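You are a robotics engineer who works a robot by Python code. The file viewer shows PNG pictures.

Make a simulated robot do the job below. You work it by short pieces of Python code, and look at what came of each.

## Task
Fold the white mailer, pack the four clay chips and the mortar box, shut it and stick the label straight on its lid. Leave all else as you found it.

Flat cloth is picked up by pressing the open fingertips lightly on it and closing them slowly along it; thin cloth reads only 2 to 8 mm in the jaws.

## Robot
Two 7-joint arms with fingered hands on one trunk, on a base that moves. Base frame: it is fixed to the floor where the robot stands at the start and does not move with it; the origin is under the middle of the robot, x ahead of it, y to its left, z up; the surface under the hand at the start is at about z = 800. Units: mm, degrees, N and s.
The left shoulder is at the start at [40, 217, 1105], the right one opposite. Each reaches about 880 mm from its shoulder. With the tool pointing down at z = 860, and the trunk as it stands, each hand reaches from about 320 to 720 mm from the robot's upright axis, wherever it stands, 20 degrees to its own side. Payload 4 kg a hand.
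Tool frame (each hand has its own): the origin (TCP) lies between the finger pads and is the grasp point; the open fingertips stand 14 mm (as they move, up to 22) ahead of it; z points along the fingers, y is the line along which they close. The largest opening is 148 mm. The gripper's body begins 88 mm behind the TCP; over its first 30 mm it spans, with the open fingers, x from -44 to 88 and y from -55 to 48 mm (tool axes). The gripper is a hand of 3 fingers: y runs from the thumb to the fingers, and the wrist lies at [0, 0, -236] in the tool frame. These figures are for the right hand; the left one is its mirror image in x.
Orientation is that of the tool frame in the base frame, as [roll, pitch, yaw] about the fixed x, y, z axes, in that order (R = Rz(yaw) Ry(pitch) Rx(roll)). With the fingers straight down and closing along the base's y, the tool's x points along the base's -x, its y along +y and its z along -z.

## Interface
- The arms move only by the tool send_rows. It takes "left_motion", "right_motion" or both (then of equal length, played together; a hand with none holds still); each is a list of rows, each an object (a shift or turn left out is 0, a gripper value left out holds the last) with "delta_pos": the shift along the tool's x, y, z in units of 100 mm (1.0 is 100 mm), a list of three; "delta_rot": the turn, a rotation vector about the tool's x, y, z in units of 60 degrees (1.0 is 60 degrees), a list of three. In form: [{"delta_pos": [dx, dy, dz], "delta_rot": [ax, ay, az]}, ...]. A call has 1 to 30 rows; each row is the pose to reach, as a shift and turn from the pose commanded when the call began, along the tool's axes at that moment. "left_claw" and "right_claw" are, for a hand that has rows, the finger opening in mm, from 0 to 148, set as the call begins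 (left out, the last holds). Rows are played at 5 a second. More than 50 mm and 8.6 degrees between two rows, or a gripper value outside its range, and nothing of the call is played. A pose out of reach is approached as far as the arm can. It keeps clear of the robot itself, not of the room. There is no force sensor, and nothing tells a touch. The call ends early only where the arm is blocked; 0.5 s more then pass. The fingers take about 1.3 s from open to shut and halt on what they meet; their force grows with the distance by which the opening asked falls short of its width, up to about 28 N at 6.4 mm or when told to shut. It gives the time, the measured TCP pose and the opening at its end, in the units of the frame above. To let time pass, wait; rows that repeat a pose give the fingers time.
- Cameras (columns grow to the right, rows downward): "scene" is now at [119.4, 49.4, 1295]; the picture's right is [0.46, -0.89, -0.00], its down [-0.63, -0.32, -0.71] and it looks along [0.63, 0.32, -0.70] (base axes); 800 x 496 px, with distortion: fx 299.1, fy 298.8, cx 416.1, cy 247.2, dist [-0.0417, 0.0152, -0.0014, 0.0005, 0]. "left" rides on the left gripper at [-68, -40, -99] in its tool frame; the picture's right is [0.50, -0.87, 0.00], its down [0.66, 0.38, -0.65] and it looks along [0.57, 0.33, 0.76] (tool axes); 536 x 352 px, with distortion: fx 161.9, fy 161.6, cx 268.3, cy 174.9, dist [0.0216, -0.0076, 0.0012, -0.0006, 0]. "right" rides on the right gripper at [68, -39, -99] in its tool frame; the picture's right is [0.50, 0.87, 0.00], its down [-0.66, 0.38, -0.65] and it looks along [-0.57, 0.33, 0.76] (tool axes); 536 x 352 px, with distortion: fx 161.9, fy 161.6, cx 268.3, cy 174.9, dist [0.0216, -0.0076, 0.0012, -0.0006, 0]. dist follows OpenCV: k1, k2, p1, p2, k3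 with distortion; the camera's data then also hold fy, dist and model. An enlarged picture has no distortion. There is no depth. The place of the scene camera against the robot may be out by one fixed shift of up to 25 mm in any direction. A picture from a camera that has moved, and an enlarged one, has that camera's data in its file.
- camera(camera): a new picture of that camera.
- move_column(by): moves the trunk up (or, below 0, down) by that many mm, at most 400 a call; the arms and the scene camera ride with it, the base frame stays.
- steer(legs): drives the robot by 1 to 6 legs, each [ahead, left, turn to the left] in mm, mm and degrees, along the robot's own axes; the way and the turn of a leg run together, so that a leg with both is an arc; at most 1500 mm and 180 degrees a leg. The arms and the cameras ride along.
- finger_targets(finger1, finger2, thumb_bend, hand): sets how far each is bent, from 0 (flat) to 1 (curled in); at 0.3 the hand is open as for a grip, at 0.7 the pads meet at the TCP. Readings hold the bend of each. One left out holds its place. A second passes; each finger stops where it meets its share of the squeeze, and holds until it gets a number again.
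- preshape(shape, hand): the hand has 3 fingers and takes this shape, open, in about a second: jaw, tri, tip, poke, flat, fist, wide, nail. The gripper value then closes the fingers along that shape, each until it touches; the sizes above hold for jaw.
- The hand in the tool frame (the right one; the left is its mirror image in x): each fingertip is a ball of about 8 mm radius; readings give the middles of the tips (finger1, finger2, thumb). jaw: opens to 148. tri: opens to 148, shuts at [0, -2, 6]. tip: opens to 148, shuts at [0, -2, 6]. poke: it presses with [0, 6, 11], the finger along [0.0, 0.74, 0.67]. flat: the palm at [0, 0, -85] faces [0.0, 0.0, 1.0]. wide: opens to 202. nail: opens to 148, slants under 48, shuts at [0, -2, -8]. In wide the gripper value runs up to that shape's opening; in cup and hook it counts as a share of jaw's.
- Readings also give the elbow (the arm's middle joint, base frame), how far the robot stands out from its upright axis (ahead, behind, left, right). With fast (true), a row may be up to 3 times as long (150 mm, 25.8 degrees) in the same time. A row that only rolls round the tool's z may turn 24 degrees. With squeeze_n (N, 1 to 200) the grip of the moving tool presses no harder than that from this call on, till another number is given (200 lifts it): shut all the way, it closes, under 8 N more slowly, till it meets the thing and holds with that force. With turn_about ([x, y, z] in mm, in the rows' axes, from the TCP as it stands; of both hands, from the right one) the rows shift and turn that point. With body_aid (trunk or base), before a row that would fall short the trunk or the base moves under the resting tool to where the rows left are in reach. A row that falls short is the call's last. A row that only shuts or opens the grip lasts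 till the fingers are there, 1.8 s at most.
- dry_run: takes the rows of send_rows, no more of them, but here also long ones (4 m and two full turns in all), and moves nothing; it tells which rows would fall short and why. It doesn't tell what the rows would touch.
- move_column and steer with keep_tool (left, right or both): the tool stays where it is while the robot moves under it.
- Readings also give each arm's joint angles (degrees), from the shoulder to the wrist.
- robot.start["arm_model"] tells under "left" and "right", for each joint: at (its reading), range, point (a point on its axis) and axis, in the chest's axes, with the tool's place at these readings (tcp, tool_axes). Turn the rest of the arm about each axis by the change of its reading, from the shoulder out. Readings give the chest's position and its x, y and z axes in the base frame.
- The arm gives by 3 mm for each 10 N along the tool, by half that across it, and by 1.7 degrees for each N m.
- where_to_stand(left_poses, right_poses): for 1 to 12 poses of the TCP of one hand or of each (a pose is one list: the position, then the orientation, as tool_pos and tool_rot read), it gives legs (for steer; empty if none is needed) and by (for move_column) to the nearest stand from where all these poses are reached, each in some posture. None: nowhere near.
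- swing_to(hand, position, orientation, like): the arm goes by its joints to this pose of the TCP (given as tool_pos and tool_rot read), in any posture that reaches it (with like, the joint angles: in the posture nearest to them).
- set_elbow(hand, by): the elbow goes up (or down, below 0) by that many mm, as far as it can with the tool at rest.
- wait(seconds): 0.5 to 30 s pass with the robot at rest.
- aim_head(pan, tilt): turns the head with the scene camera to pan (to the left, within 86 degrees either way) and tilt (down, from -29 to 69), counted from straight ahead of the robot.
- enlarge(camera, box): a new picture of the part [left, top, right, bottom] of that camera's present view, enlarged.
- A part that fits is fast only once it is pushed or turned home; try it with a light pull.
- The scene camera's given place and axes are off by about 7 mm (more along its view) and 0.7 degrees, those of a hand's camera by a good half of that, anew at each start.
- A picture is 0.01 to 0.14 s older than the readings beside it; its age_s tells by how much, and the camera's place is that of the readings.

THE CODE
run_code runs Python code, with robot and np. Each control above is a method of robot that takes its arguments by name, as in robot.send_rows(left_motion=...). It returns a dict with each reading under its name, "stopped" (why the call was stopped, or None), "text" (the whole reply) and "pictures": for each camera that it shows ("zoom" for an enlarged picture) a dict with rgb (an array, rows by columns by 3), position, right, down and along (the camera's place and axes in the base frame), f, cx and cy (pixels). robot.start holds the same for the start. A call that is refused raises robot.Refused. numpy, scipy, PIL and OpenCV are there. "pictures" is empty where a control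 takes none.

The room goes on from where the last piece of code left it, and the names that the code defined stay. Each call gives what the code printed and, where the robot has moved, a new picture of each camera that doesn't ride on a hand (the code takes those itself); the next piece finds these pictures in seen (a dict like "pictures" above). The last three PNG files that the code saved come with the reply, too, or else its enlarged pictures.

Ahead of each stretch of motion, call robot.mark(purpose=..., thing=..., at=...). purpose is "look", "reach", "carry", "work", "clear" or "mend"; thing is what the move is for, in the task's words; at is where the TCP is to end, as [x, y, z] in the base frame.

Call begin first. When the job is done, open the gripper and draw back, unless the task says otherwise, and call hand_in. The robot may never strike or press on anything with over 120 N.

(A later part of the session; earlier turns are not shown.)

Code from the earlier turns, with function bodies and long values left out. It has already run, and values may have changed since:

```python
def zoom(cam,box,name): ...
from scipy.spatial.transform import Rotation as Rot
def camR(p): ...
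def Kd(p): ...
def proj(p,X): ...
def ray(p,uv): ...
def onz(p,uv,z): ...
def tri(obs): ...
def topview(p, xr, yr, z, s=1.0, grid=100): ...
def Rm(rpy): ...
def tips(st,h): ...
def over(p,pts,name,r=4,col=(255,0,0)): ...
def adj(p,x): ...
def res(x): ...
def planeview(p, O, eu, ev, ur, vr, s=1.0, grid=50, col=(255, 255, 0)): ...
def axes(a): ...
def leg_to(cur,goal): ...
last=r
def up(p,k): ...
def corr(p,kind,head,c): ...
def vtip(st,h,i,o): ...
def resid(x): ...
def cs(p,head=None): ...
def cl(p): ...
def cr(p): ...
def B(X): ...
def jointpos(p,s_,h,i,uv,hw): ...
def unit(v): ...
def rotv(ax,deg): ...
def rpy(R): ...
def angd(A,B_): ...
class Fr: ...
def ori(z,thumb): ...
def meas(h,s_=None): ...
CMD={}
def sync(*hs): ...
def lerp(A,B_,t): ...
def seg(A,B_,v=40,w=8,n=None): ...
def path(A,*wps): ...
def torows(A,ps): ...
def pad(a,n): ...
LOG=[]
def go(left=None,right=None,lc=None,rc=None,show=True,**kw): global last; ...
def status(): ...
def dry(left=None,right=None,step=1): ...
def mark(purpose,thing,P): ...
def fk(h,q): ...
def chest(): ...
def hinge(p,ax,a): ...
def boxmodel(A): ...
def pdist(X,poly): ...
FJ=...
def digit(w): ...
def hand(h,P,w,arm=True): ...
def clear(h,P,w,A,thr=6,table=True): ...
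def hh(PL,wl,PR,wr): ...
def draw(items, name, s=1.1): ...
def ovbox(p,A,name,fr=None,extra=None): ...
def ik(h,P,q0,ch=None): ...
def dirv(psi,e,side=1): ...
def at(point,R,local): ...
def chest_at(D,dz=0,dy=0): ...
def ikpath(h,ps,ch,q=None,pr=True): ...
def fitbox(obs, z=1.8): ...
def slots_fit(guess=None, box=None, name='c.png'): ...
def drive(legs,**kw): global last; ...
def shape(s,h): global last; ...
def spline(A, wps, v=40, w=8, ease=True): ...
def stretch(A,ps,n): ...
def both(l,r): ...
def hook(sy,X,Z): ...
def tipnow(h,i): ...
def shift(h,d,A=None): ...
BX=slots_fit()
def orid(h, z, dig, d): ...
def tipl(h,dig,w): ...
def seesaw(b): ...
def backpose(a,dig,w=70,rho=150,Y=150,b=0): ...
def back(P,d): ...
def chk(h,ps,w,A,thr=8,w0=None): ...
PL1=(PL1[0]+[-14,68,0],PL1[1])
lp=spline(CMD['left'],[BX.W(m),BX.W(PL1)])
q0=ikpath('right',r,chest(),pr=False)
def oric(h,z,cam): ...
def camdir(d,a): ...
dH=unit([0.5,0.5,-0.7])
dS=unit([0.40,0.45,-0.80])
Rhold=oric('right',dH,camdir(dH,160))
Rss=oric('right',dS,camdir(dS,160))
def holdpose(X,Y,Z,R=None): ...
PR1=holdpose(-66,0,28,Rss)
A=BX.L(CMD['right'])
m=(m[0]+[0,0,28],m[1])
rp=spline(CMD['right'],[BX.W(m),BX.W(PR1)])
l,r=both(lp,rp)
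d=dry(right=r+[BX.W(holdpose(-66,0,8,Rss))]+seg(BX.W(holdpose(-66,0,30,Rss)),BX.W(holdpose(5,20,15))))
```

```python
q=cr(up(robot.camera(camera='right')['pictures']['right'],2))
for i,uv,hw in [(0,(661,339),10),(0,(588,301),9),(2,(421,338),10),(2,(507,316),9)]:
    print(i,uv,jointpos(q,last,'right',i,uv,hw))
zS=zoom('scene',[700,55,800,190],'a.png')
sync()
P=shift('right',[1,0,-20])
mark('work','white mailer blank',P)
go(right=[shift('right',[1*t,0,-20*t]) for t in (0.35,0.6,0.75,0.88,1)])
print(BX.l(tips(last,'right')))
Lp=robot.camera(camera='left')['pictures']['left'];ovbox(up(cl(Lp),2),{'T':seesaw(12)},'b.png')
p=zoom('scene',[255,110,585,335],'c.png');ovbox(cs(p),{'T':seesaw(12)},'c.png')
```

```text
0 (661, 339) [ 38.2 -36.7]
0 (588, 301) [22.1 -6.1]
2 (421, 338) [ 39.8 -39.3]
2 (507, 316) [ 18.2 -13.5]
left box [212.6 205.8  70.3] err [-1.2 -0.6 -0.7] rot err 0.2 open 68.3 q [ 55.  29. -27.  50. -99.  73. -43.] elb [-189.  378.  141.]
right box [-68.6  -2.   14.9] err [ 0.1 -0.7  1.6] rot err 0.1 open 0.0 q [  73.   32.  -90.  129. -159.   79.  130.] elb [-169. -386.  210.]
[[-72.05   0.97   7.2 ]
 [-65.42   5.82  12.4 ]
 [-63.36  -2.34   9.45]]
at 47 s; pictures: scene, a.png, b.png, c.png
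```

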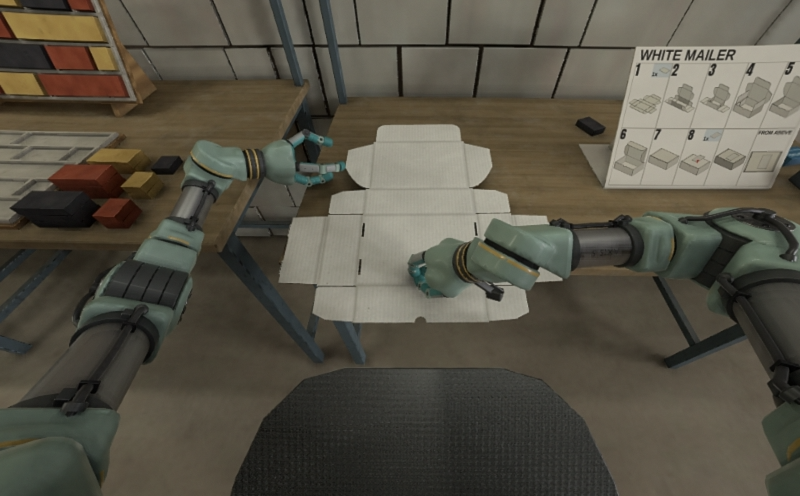

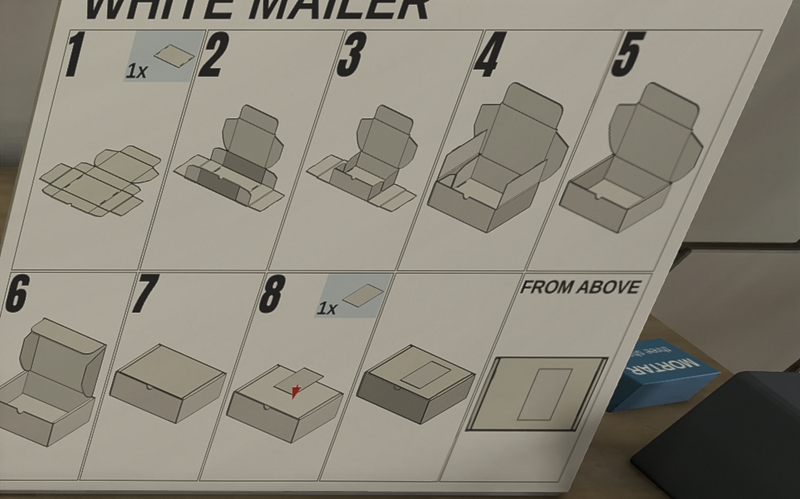

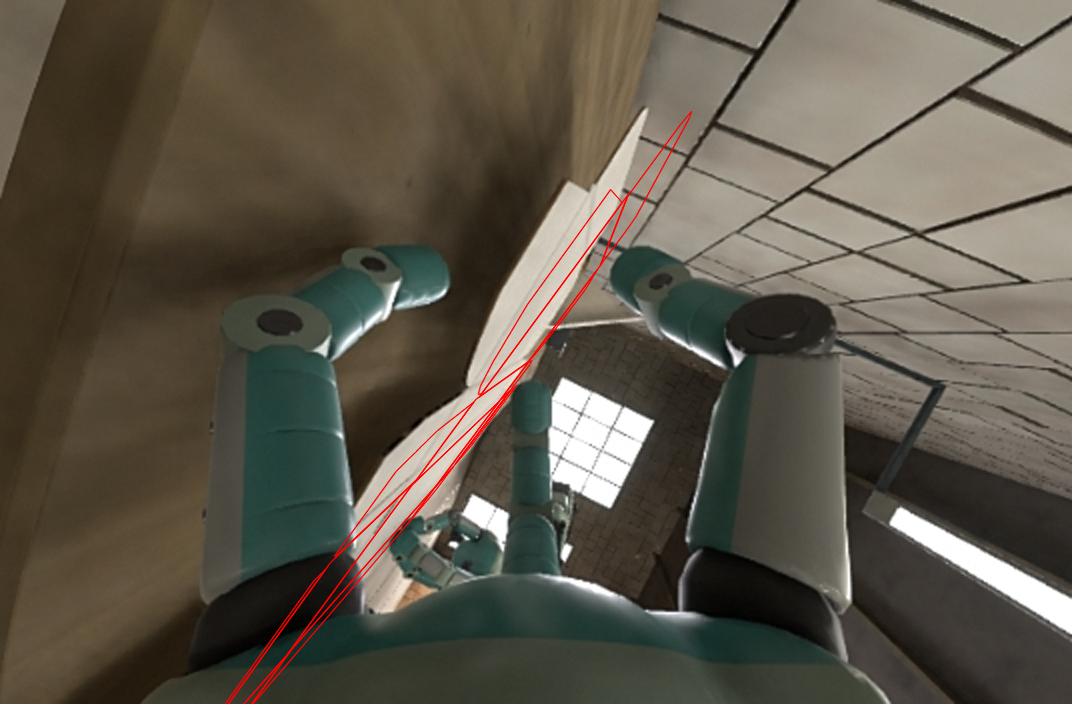

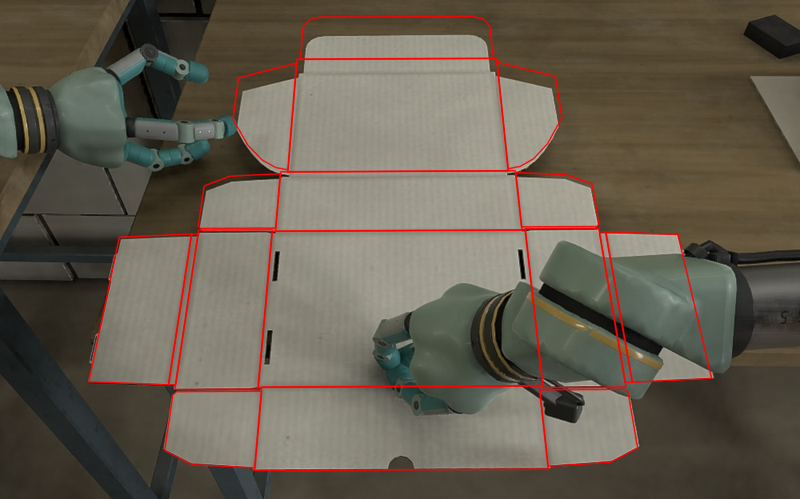

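```python
FJ['shut']=np.array([(36,-91),(39,-38),(20,-10),(7,6)]);FJ['mid']=np.array([(36,-91),(64,-44),(55,-12),(45,6)])
print(digit(60),BX.l(tips(last,'left')))
As={'T':seesaw(12),'B':-2.5,'lid':-2}
P1=backpose(14,'f1');P2=backpose(18,'f1')
lp=spline(CMD['left'],[BX.W(P1)],18)+[BX.W(backpose(16,'f1')),BX.W(P2)]
chk('left',lp[:-2],70,As,12)
print(clear('right',holdpose(5,20,16.5),0,{},8))
mark('reach','white mailer lid',lp[-1])
go(left=lp)
Lp=robot.camera(camera='left')['pictures']['left'];ovbox(up(cl(Lp),2),As,'b.png')
```

```text
[[ 36.   -90.92]
 [ 61.03 -43.02]
 [ 49.34 -11.43]
 [ 37.89   6.  ]] [[216.68 217.63  28.76]
 [183.55 175.34  80.37]
 [247.06 208.36  95.96]]
left 4 rows {'dL': ('f1T', 10.9, 1)}
{'base': ('f1T', 2.9), 'table': ('f1T', 4.7)}
left box [219.2 135.1  77.5] err [-1.  -1.  -1.8] rot err 0.3 open 68.3 q [  54.   23.  -28.   56. -105.   68.  -37.] elb [-178.  345.  130.]
right box [-68.6  -2.   14.9] err [ 0.1 -0.7  1.6] rot err 0.1 open 0.0 q [  73.   32.  -90.  129. -159.   79.  130.] elb [-168. -389.  211.]
at 48 s; pictures: scene, b.png
```

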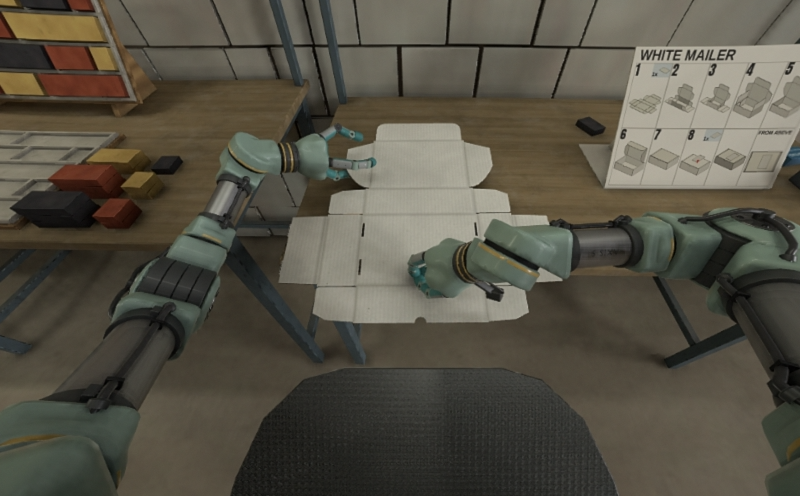

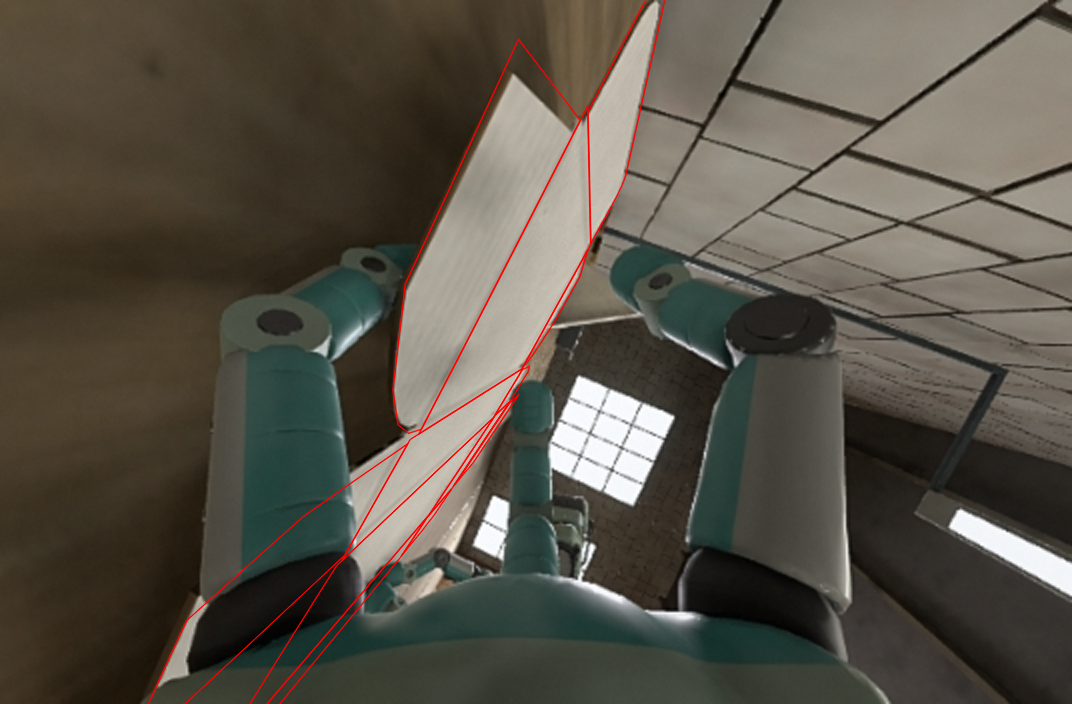

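```python
A=BX.L(CMD['right']);P=holdpose(5,20,13)
m1=lerp(A,P,0.15);m1=(np.r_[m1[0][:2],A[0][2]+16],m1[1]);m2=lerp(A,P,0.85);m2=(np.r_[m2[0][:2],P[0][2]+24],m2[1])
rp=spline(CMD['right'],[BX.W(m1),BX.W(m2),BX.W(holdpose(5,20,24))],22)+[BX.W(holdpose(5,20,18)),BX.W(P)]
mark('reach','white mailer base',rp[-1])
go(right=rp);print(BX.l(tips(last,'right')))
lp=[BX.W(backpose(a,'f1')) for a in (22,28,35,42,47,50)]
mark('work','white mailer back wall',lp[-1])
go(left=lp);print(BX.l(tips(last,'left')))
Lp=robot.camera(camera='left')['pictures']['left'];ovbox(up(cl(Lp),2),{'B':50},'b.png')
p=zoom('scene',[235,50,605,335],'c.png');ovbox(cs(p),{'B':50},'c.png')
```

```text
left box [219.  134.9  77.2] err [-1.2 -1.2 -2.1] rot err 0.3 open 69.6 q [  54.   23.  -28.   56. -105.   68.  -37.] elb [-180.  350.  129.]
right box [ 1.8 16.2 22.2] err [-0.1 -0.8  5. ] rot err 0.4 open 0.0 q [  69.   31.  -86.  118. -161.   69.  130.] elb [-173. -380.  190.]
[[-0.64 20.19 14.61]
 [ 5.71 23.98 20.93]
 [ 7.59 16.07 17.26]]
Traceback (most recent call last):
  File "code43", line 9, in <module>
    go(left=lp);print(BX.l(tips(last,'left')))
    ~~^^^^^^^^^
  File "code16", line 47, in go
    r=robot.send_rows(**a); last=r; LOG.append(r['text'])
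Refused: row 3 steps farther than a row can; nothing moved
at 50 s; pictures: scene
```

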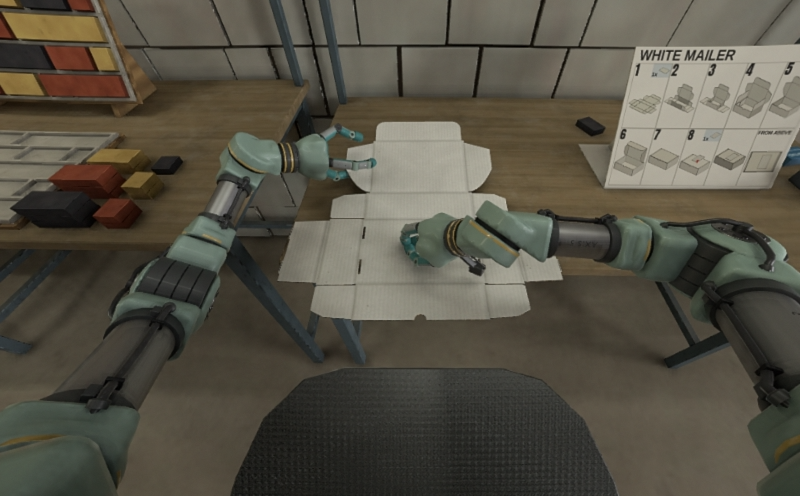

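```python
def subdiv(P):
    # P: dict hand->list ; split rows that are too long, for all hands together
    n=len(next(iter(P.values())));out={h:[] for h in P};prev={h:CMD[h] for h in P}
    for i in range(n):
        k=max(int(np.ceil(max(np.linalg.norm(P[h][i][0]-prev[h][0])/49,angd(P[h][i][1],prev[h][1])/8.45,1e-6))) for h in P)
        for h in P: out[h]+=seg(prev[h],P[h][i],n=k);prev[h]=P[h][i]
    return out
_go=go
def go(left=None,right=None,**kw):
    n=max(len(left or []),len(right or []));P={}
    if left:P['left']=pad(left,n)
    if right:P['right']=pad(right,n)
    return _go(**subdiv(P),**kw)
Lp=robot.camera(camera='left')['pictures']['left'];ovbox(up(cl(Lp),2),{'B':16,'lid':3},'b.png')
p=zoom('scene',[235,90,605,335],'c.png');ovbox(cs(p),{'B':16,'lid':3},'c.png')
```

```text
at 50 s; pictures: b.png, c.png
```

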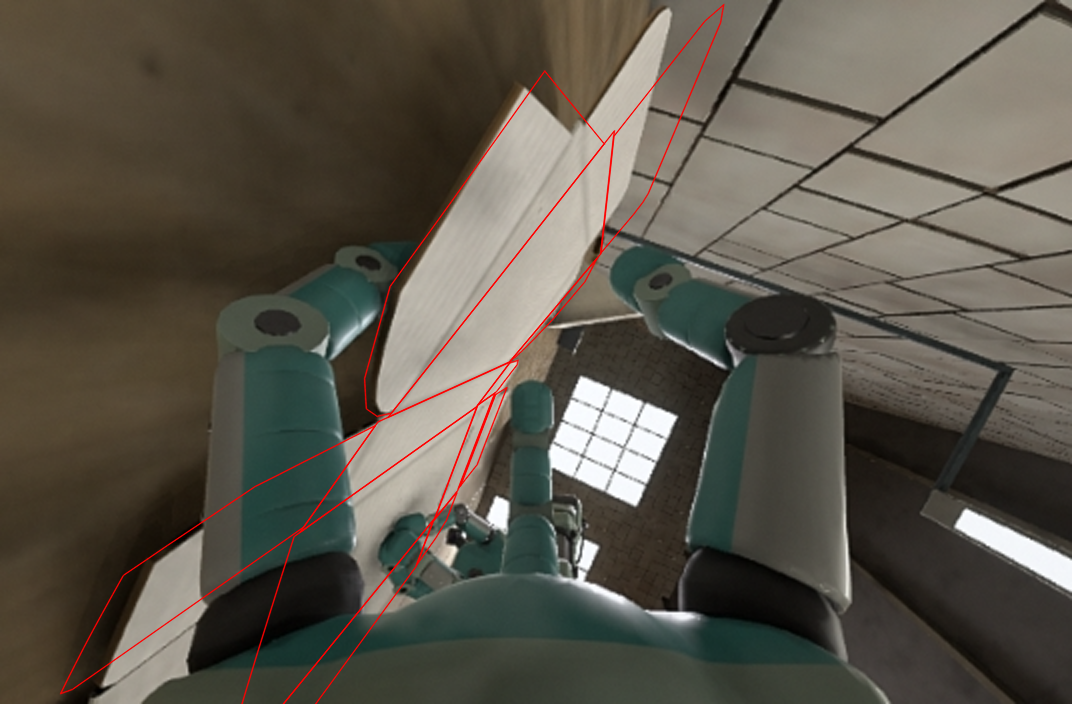

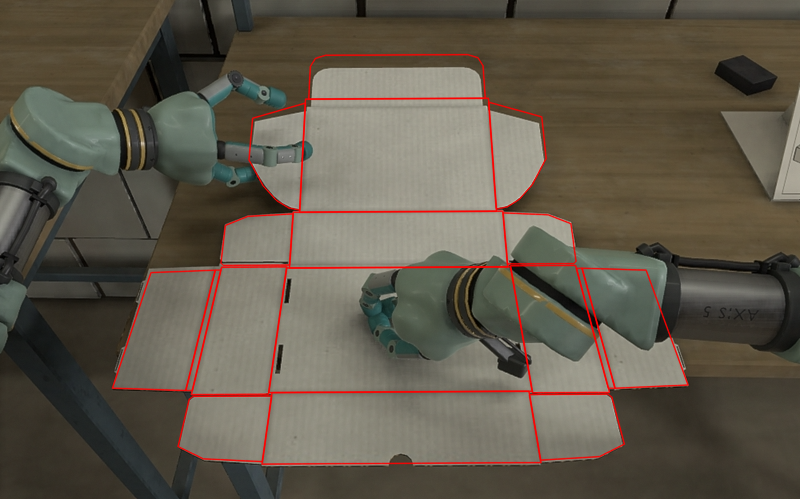

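```python
lp=[BX.W(backpose(a,'f1')) for a in (22,27,33,39,45,51,55)]
mark('work','white mailer back wall',lp[-1])
go(left=lp);print(BX.l(tips(last,'left')))
Lp=robot.camera(camera='left')['pictures']['left'];ovbox(up(cl(Lp),2),{'B':52},'b.png')
p=zoom('scene',[235,30,605,335],'c.png');ovbox(cs(p),{'B':52},'c.png')
```

```text
left box [140.1 132.2 139.1] err [-1.3 -0.7 -1.5] rot err 0.2 open 68.2 q [  52.   34.  -31.   80. -101.   72.  -68.] elb [-209.  407.  132.]
right box [ 1.8 16.3 21.8] err [-0.2 -0.7  4.6] rot err 0.4 open 0.0 q [  69.   31.  -86.  118. -161.   69.  130.] elb [-173. -380.  190.]
[[173.09 149.44 116.32]
 [105.55 117.96 117.14]
 [147.84 112.82 176.74]]
at 53 s; pictures: scene, b.png, c.png
```

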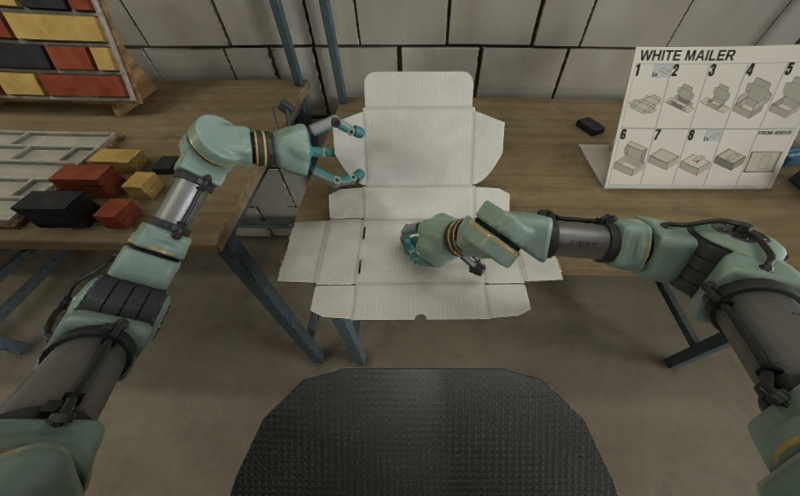

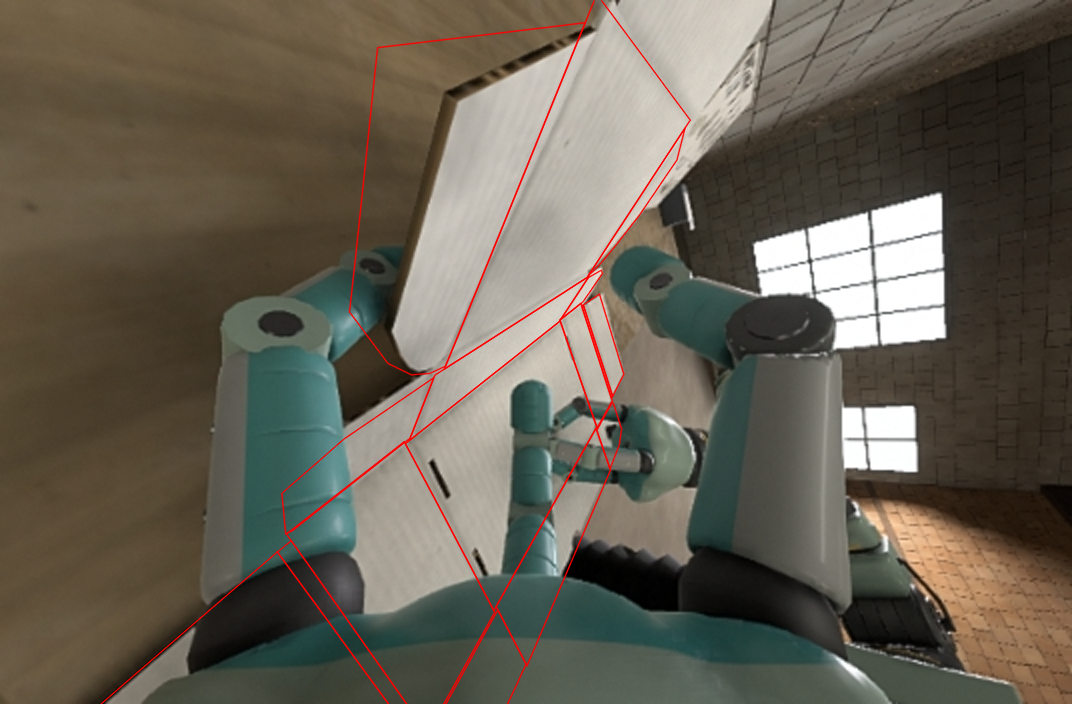

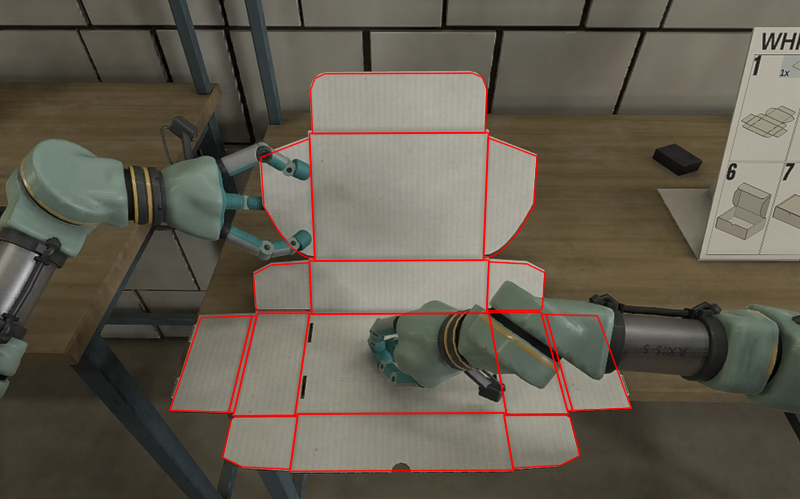

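```python
lp=[BX.W(backpose(a,'f1')) for a in (60,66,73,80,87,94,101,107,111,114)]
print(hh(backpose(114,'f1'),70,BX.L(meas('right')),0),clear('right',BX.L(meas('right')),0,{'B':116},15))
mark('work','white mailer back wall',lp[-1])
go(left=lp);print(BX.l(tips(last,'left')))
Lp=robot.camera(camera='left')['pictures']['left'];ovbox(up(cl(Lp),2),{'B':110},'b.png')
p=zoom('scene',[195,20,645,335],'c.png');ovbox(cs(p),{'B':110},'c.png')
```

```text
('thT', 'f2p', 105.6) {'base': ('f1T', 4.0), 'table': ('f1T', 5.8)}
left box [-12.7 147.8 124. ] err [-1.7 -1.5  0.4] rot err 0.2 open 68.2 q [  32.   50.  -25.  112.  -96.   64. -116.] elb [-319.  489.  110.]
right box [ 2.3 16.  20.9] err [ 0.4 -1.   3.7] rot err 0.3 open 0.0 q [  69.   31.  -86.  118. -161.   69.  130.] elb [-172. -381.  189.]
[[ 27.32 149.   141.41]
 [-16.64 155.75  81.62]
 [-42.87 122.52 141.41]]
at 55 s; pictures: scene, b.png, c.png
```

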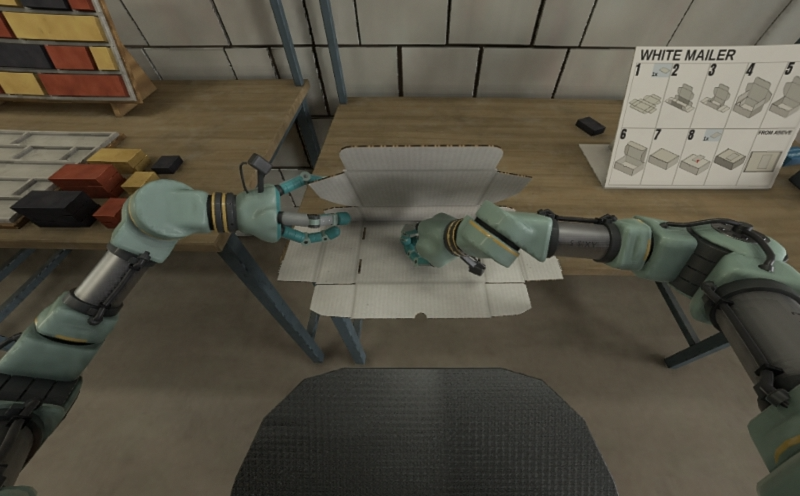

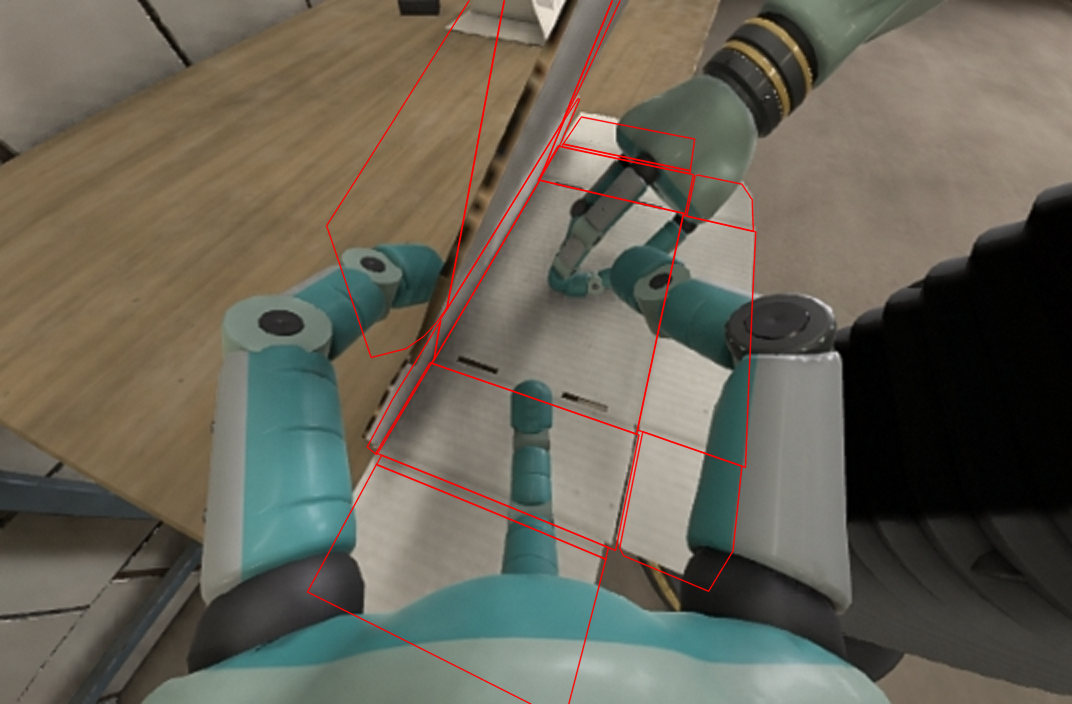

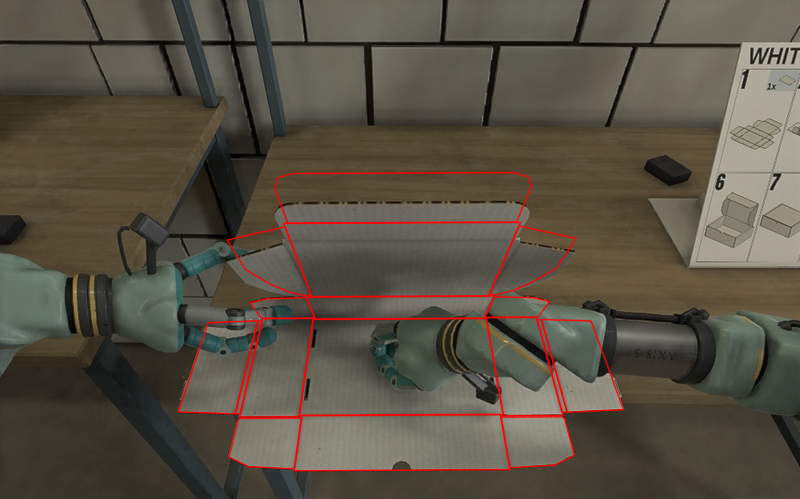

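```python
lp=[BX.W(backpose(a,'f1')) for a in (110,104,98,92,88)]
mark('work','white mailer back wall',lp[-1])
go(left=lp);print(BX.l(tips(last,'left')))
Lp=robot.camera(camera='left')['pictures']['left'];ovbox(up(cl(Lp),2),{'B':90},'b.png')
p=zoom('scene',[195,20,645,335],'c.png');ovbox(cs(p),{'B':90},'c.png')
```

```text
left box [ 52.2 140.6 148.9] err [-0.7 -1.3 -0. ] rot err 0.2 open 68.7 q [ 43.  43. -28.  99. -98.  71. -96.] elb [-262.  457.  117.]
right box [ 2.4 16.  20.9] err [ 0.4 -1.   3.7] rot err 0.3 open 0.0 q [  69.   31.  -86.  118. -161.   69.  130.] elb [-172. -381.  189.]
[[ 94.97 149.3  149.79]
 [ 32.16 141.28 110.51]
 [ 34.91 114.98 178.83]]
at 57 s; pictures: scene, b.png, c.png
```

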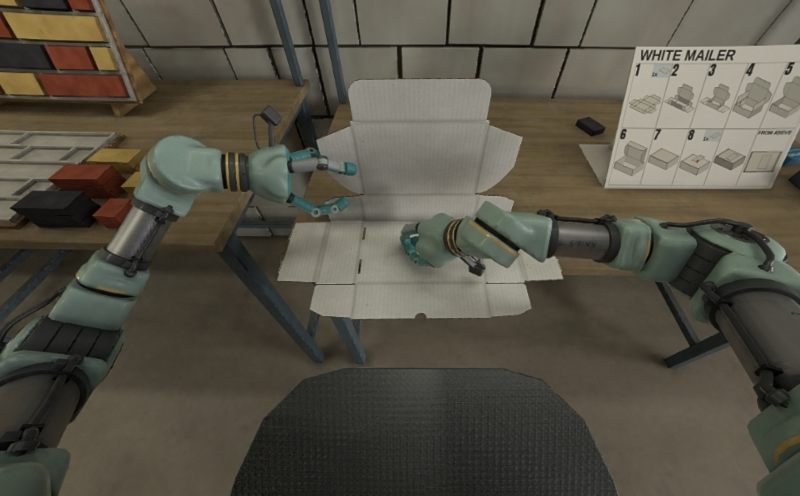

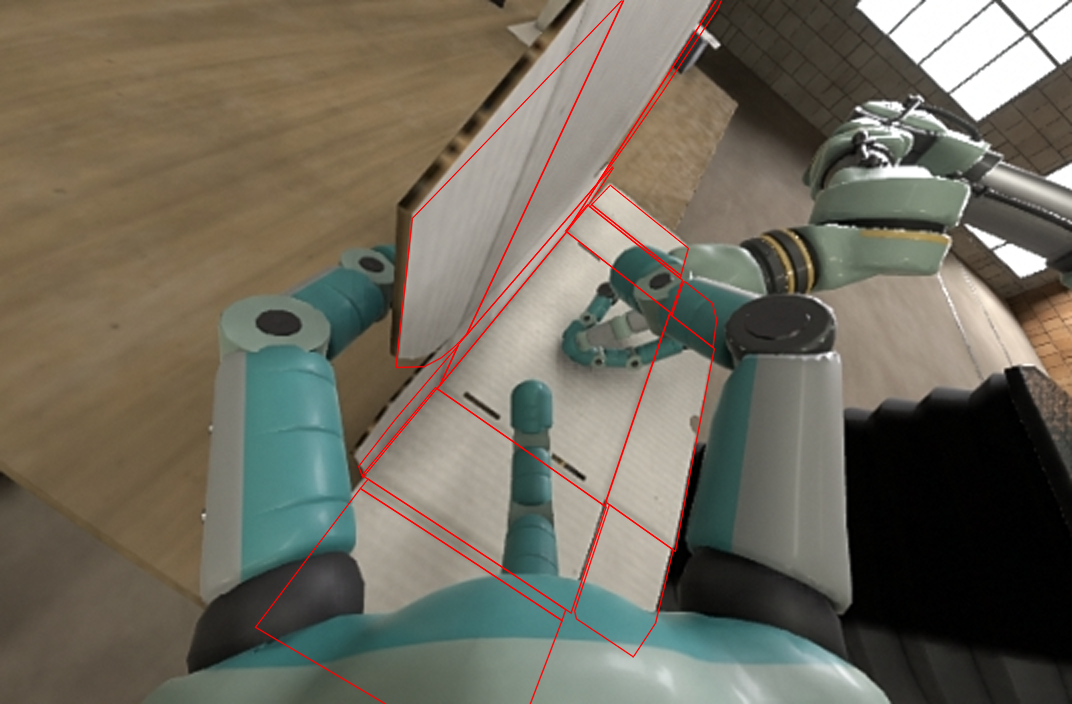

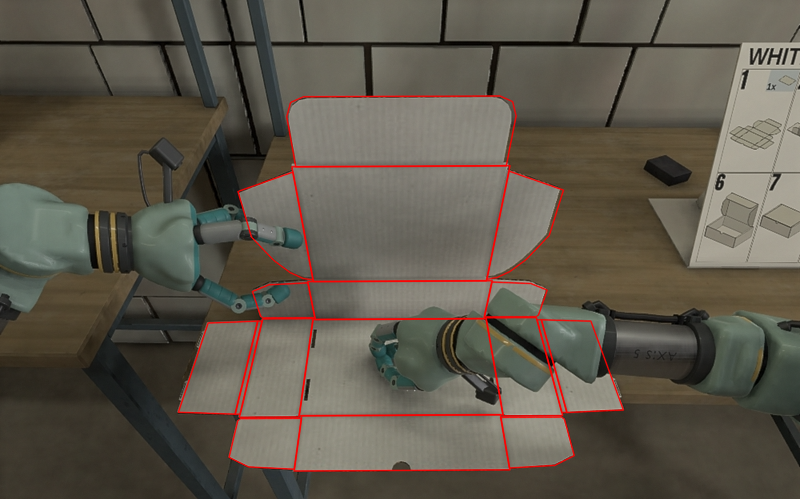

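```python
print(LOG[-1][-400:])
def slerpv(a,b,t):
    a,b=unit(a),unit(b);w=np.arccos(np.clip(a@b,-1,1));return a if w<1e-6 else (np.sin((1-t)*w)*a+np.sin(t*w)*b)/np.sin(w)
def frontpose(a,w=56,rho=54,Y=70):
    t=np.clip(a/112.,0,1);Ra=rotv([0,1,0],a)
    d=slerpv(dirv(42,28),[0.22,-0.36,-0.9],t)
    R=ori(d,rotv([0,1,0],a*0.8)@[0,0,-1])
    return at(np.array([-81.3,Y,0.9])+Ra@[-rho,0,-9.5],R,tipl('left','th',w))
dH2=unit([0.06,0.50,-0.86]);Rh2=oric('right',dH2,[-0.6,-0.8,0])
PH2=holdpose(-12,-45,15,Rh2)
for a in (-8,0,20,45,70,90,112):
    A={'B':90,'F':max(a,0)};print(a,clear('left',frontpose(a),56,A,10),clear('right',PH2,0,A,12),hh(frontpose(a),56,PH2,0))
q=ikpath('left',seg(CMD['left'],BX.W(frontpose(0)),60,15),chest())
ikpath('left',[BX.W(frontpose(a)) for a in range(0,113,14)],chest(),q)
ikpath('right',seg(CMD['right'],BX.W(PH2)),chest())
draw([({'B':90,'F':max(a,0)},[('left',frontpose(a),56),('right',PH2,0)]) for a in (0,60,112)],'a.png')
```

```text
.9, 68.8, 130.0]
right_elbow: [145.6, 99.9, 987.0]
left joints allow a turn about the tool's z of: [70.0, -300.0]
trunk travel left (down, up): [-273.0, 233.0]
robot x, y, heading: [-334.5, 291.1, 25.9]
stands out: [626.0, 276.0, 535.0, 439.0]
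chest position: [-328.4, 296.1, 1102.9]
chest axes: [[0.9017, 0.4323, -0.0036], [-0.4323, 0.9017, -0.0005], [0.003, 0.002, 1.0]]
head pan, tilt: [0.0, 52.0]
-8 {'F': ('thm', 7.0)} {'base': ('thT', 2.0), 'table': ('thT', 3.8)} ('f1T', 'f1p', 106.8)
0 {'F': ('thm', 0.3)} {'base': ('thT', 2.0), 'table': ('thT', 3.8)} ('f1T', 'f1p', 105.4)
20 {'F': ('thT', 0.5)} {'base': ('thT', 2.0), 'table': ('thT', 3.8)} ('f1T', 'f1p', 98.2)
45 {'F': ('thT', 0.5)} {'base': ('thT', 2.0), 'table': ('thT', 3.8)} ('f1T', 'f1p', 91.0)
70 {'F': ('thT', 0.5)} {'base': ('thT', 2.0), 'table': ('thT', 3.8)} ('f1T', 'f1p', 87.8)
90 {'F': ('thT', 0.5)} {'base': ('thT', 2.0), 'FR': ('cam', -9.7), 'table': ('thT', 3.8)} ('f1T', 'f2p', 83.2)
112 {'F': ('thT', 0.5)} {'base': ('thT', 2.0), 'F': ('f1p', -10.8), 'FR': ('cam', 0.9), 'table': ('thT', 3.8)} ('f1d', 'f2p', 72.1)
    0 [  43.   44.  -31.  103. -102.   70. -105.] 0.0 elbow [-268.  462.  124.]
    2 [  41.   48.  -37.  116. -114.   65. -117.] 0.0 elbow [-284.  479.  128.]
    4 [  39.   51.  -44.  130. -135.   63. -124.] 0.0 elbow [-298.  487.  128.]
    6 [  35.   50.  -54.  141. -164.   66. -134.] 0.0 elbow [-310.  483.  111.]
    8 [  15.   47.  -41.  142. -164.   59. -172.] 32.1 elbow [-378.  471.   56.]
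    0 [  15.   47.  -41.  142. -164.   59. -172.] 32.1 elbow [-378.  471.   56.]
    2 [  32.   45.  -47.  144. -164.   82. -157.] 18.5 elbow [-307.  459.   84.]
    4 [  57.   45.  -67.  142. -160.   88. -132.] 0.0 elbow [-232.  457.  165.]
    6 [  63.   41.  -64.  131. -147.   95. -131.] 0.0 elbow [-204.  437.  185.]
    8 [  68.   37.  -65.  118. -140.  101. -133.] 0.0 elbow [-180.  412.  200.]
    0 [  70.   32.  -85.  115. -150.   68.  127.] 0.0 elbow [-172. -384.  195.]
    1 [  71.   33.  -83.  112. -140.   69.  124.] 0.0 elbow [-173. -391.  203.]
    2 [  72.   34.  -82.  109. -131.   70.  120.] 0.0 elbow [-174. -396.  208.]
    3 [  72.   35.  -80.  105. -122.   73.  115.] 0.0 elbow [-175. -400.  212.]
    4 [  72.   35.  -79.  101. -115.   76.  111.] 0.0 elbow [-176. -402.  215.]
at 57 s; pictures: a.png
```

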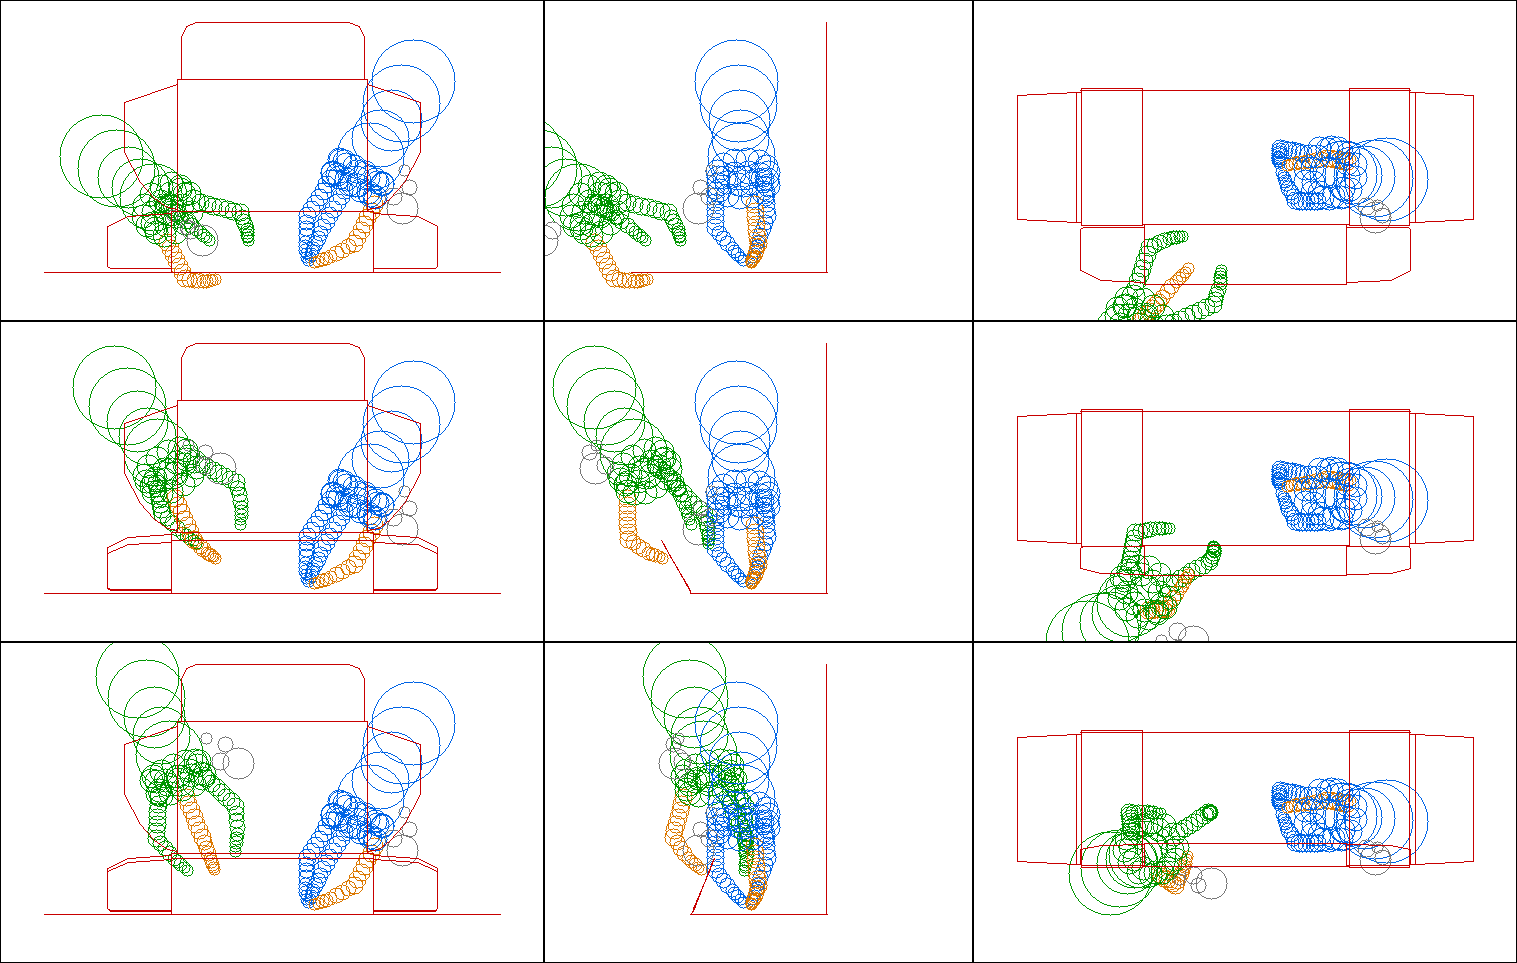

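```python
def frontpose(a,w=56,Y=75):
    t=np.clip(a/112.,0,1);Ra=rotv([0,1,0],a);rho=60-4*t
    d=slerpv([0.47,-0.42,-0.78],[0.08,-0.33,-0.94],t)
    R=ori(d,[-1,0.0,0])
    return at(np.array([-81.3,Y,0.9])+Ra@[-rho,0,-9.5],R,tipl('left','th',w))
dH2=unit([0.03,0.45,-0.89]);Rh2=oric('right',dH2,[0,-1,0])
PH2=holdpose(4,-42,15,Rh2)
for a in (-8,0,10,20,35,50,70,90,112):
    A={'B':90,'F':max(a,0)};print(a,clear('left',frontpose(a),56,A,10),clear('right',PH2,0,A,12),hh(frontpose(a),56,PH2,0))
def rollpath(A,Bp,sign,via=None,v=40,w=8):
    # pointing direction by the shortest way, roll about the tool z with the given sign
    def swing(R,z):
        c=np.cross(R[:,2],z);s=np.linalg.norm(c)
        return R if s<1e-9 else rotv(c,np.degrees(np.arctan2(s,R[:,2]@z)))@R
    Re=swing(A[1],Bp[1][:,2]);roll=np.degrees(Rot.from_matrix(Re.T@Bp[1]).as_rotvec()[2])
    if sign and roll*sign<0: roll+=360*sign
    return lambda t: swing(A[1],slerpv(A[1][:,2],Bp[1][:,2],t))@rotv([0,0,1],roll*t),roll
def flow(A,pts,Bp,sign=0,v=42,w=8.2):
    # A,Bp poses; pts: list of (t, position) via points; orientation runs evenly
    from scipy.interpolate import PchipInterpolator
    f,roll=rollpath(A,Bp,sign);ts=[0]+[t for t,p in pts]+[1];g=PchipInterpolator(ts,np.array([A[0]]+[p for t,p in pts]+[Bp[0]],float))
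    ss=np.linspace(0,1,200);Ps=[(g(s),f(s)) for s in ss]
    c=np.r_[0,np.cumsum([max(np.linalg.norm(b[0]-a[0])/v,angd(a[1],b[1])/w,1e-6) for a,b in zip(Ps,Ps[1:])])];n=max(1,int(np.ceil(c[-1])))
    return [(g(s),f(s)) for s in np.interp(np.linspace(0,c[-1],n+1)[1:],c,ss)]
def Ws(ps): return [BX.W(P) for P in ps]
A0=BX.L(CMD['left']);P0=frontpose(-14);P0=(P0[0]+[-22,0,0],P0[1])
out=(A0[0]+[0,62,0],A0[1])
lp=Ws(seg(A0,out,32)+flow(out,[(0.25,[5,205,150]),(0.65,[-150,140,110]),(0.88,[-170,88,40])],P0,-1))
chk('left',lp,56,{'B':90},12)
ikpath('left',lp+Ws([frontpose(a) for a in range(0,113,14)]),chest())
dry(left=lp+Ws([frontpose(a) for a in range(0,113,14)]))
```

```text
-8 {'base': ('f2d', 2.9), 'F': ('f2d', -4.9), 'FL': ('f2m', -9.6), 'oL': ('f2d', 1.1)} {'base': ('f1T', 3.4), 'table': ('f1T', 5.2)} ('f1m', 'f2m', 112.4)
0 {'base': ('f2T', 3.6), 'F': ('f2d', -8.5), 'FL': ('f2d', -6.1), 'oL': ('f2d', 3.2)} {'base': ('f1T', 3.4), 'table': ('f1T', 5.2)} ('f1m', 'f2p', 112.5)
10 {'base': ('f2T', 5.2), 'F': ('thd', -4.9), 'FL': ('f2d', 0.2), 'oL': ('f2d', 7.7)} {'base': ('f1T', 3.4), 'table': ('f1T', 5.2)} ('f1m', 'f2p', 109.3)
20 {'F': ('thd', -2.9), 'FL': ('f2d', 7.0)} {'base': ('f1T', 3.4), 'table': ('f1T', 5.2)} ('f1m', 'f2p', 105.4)
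35 {'F': ('thd', 0.1)} {'base': ('f1T', 3.4), 'table': ('f1T', 5.2)} ('f1m', 'f2p', 98.4)
50 {'F': ('thT', 0.5)} {'base': ('f1T', 3.4), 'table': ('f1T', 5.2)} ('f1m', 'f2p', 90.0)
70 {'F': ('thT', 0.5)} {'base': ('f1T', 3.4), 'table': ('f1T', 5.2)} ('f1d', 'f2p', 77.6)
90 {'F': ('thT', 0.5)} {'base': ('f1T', 3.4), 'table': ('f1T', 5.2)} ('f1d', 'f2p', 65.1)
112 {'F': ('thT', 0.5)} {'base': ('f1T', 3.4), 'F': ('f1p', 11.5), 'table': ('f1T', 5.2)} ('f1m', 'f2p', 53.6)
left 37 rows {'dL': ('f1T', -1.4, 0), 'F': ('f2d', -9.1, 35), 'FL': ('f2m', -10.5, 36)}
    0 [  43.   45.  -26.   95.  -94.   74. -102.] 0.0 elbow [-269.  466.  128.]
    11 [  36.   54.  -20.  112. -104.   76.   -7.] 0.0 elbow [-316.  508.  143.]
    23 [  22.   29.    4.  144. -151.  131.   87.] 20.2 elbow [-324.  396.   21.]
    34 [   6.   24.   -9.  144. -164.  115.  172.] 47.9 elbow [-405.  365.  -24.]
    39 [  20.   21.   -7.  131. -164.  130.  172.] 71.0 elbow [-328.  346.   -6.]
    45 [  54.   22.  -34.  100. -164.  145.  172.] 43.4 elbow [-180.  339.  121.]
left hand would fall short: row 15, 16, 17, 18, 19, 20, 21, 22, 23, 24, 25 (row 15: joint 4 at its end (1 is at the shoulder); short by 22.0 mm and 13.0 degrees; another posture of the arm reaches the last pose; with body_aid the robot looks for a place from which the rows are in reach)
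left fingertips at the last pose, as now bent (base frame): [[103.0, 548.0, 871.0], [71.0, 610.0, 846.0], [31.0, 550.0, 854.0]]
at 57 s; pictures: scene
```

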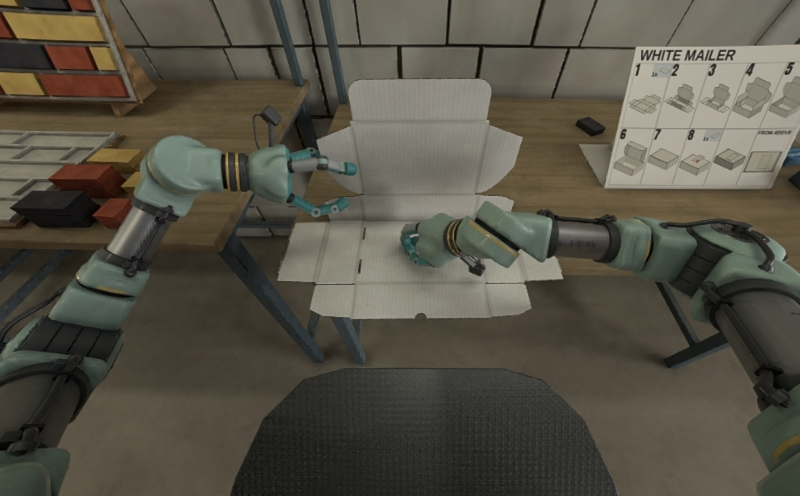

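```python
def frontpose(a,w=60,Y=62):
    t=np.clip(a/112.,0,1);Ra=rotv([0,1,0],a);rho=60-4*t
    d=slerpv(dirv(58,36),dirv(70,62),t)
    R=orid('left',d,'f1',rotv([0,1,0],max(a,0)*0.85)@[0,0,-1])
    return at(np.array([-81.3,Y,0.9])+Ra@[-rho,0,-9.5],R,tipl('left','f1',w))
PH2=holdpose(4,-45,15,Rh2)
for a in (-12,0,10,20,35,50,70,90,112):
    A={'B':90,'F':max(a,0)};print(a,clear('left',frontpose(a),60,A,12),hh(frontpose(a),60,PH2,0))
A0=BX.L(CMD['left']);P0=frontpose(-6);P0=(P0[0]+[-30,10,0],P0[1])
out=(A0[0]+[4,62,0],A0[1])
lp=Ws(seg(A0,out,32)+flow(out,[(0.25,[5,195,145]),(0.62,[-125,125,100]),(0.86,[-156,75,45])],P0,0))
chk('left',lp,60,{'B':90},12)
ikpath('left',lp+Ws([frontpose(a) for a in range(0,113,14)]),chest())
dry(left=lp+Ws([frontpose(a) for a in range(0,113,14)]))
```

```text
-12 {'F': ('f1p', 2.5), 'FL': ('f1p', 8.6)} ('thT', 'f2m', 111.2)
0 {'F': ('f1m', -4.2), 'FL': ('f1p', 11.4)} ('thT', 'f2m', 111.8)
10 {'F': ('f1m', -2.0)} ('thT', 'f2m', 110.3)
20 {'F': ('f1m', 0.3)} ('thT', 'f2m', 109.1)
35 {'F': ('f1T', 0.5)} ('thT', 'f2p', 107.5)
50 {'F': ('f1T', 0.5)} ('f2T', 'f2p', 92.2)
70 {'F': ('f1T', 0.5)} ('f2T', 'f2p', 73.5)
90 {'F': ('f1T', 0.5)} ('f2T', 'f2p', 59.0)
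112 {'F': ('f1T', 0.5)} ('f2T', 'f2p', 51.7)
left 15 rows {'dL': ('f1T', 2.5, 0), 'F': ('f1T', 0.5, 13), 'FL': ('f1m', 8.5, 12)}
    0 [  43.   45.  -27.   94.  -94.   74. -103.] 0.0 elbow [-267.  465.  128.]
    6 [  28.   55.  -18.  120. -103.   68.  -44.] 0.0 elbow [-342.  511.  126.]
    12 [   6.   21.   -6.  144. -155.  107.   -3.] 9.6 elbow [-406.  348.  -31.]
    13 [   4.   14.   -5.  144. -164.  115.   -5.] 10.0 elbow [-420.  304.  -47.]
    18 [  29.   26.  -26.  137. -164.  118.   57.] 0.0 elbow [-285.  363.   26.]
    23 [  48.   23.  -34.  114. -164.  133.   78.] 0.0 elbow [-200.  345.   97.]
left hand would fall short: row 11, 12, 13, 14, 15 (row 11: joint 4 at its end (1 is at the shoulder); short by 4.0 mm and 1.0 degrees; another posture of the arm reaches the last pose; with body_aid the robot looks for a place from which the rows are in reach)
left fingertips at the last pose, as now bent (base frame): [[38.0, 538.0, 854.0], [108.0, 544.0, 878.0], [75.0, 601.0, 845.0]]
at 57 s; pictures: scene
```

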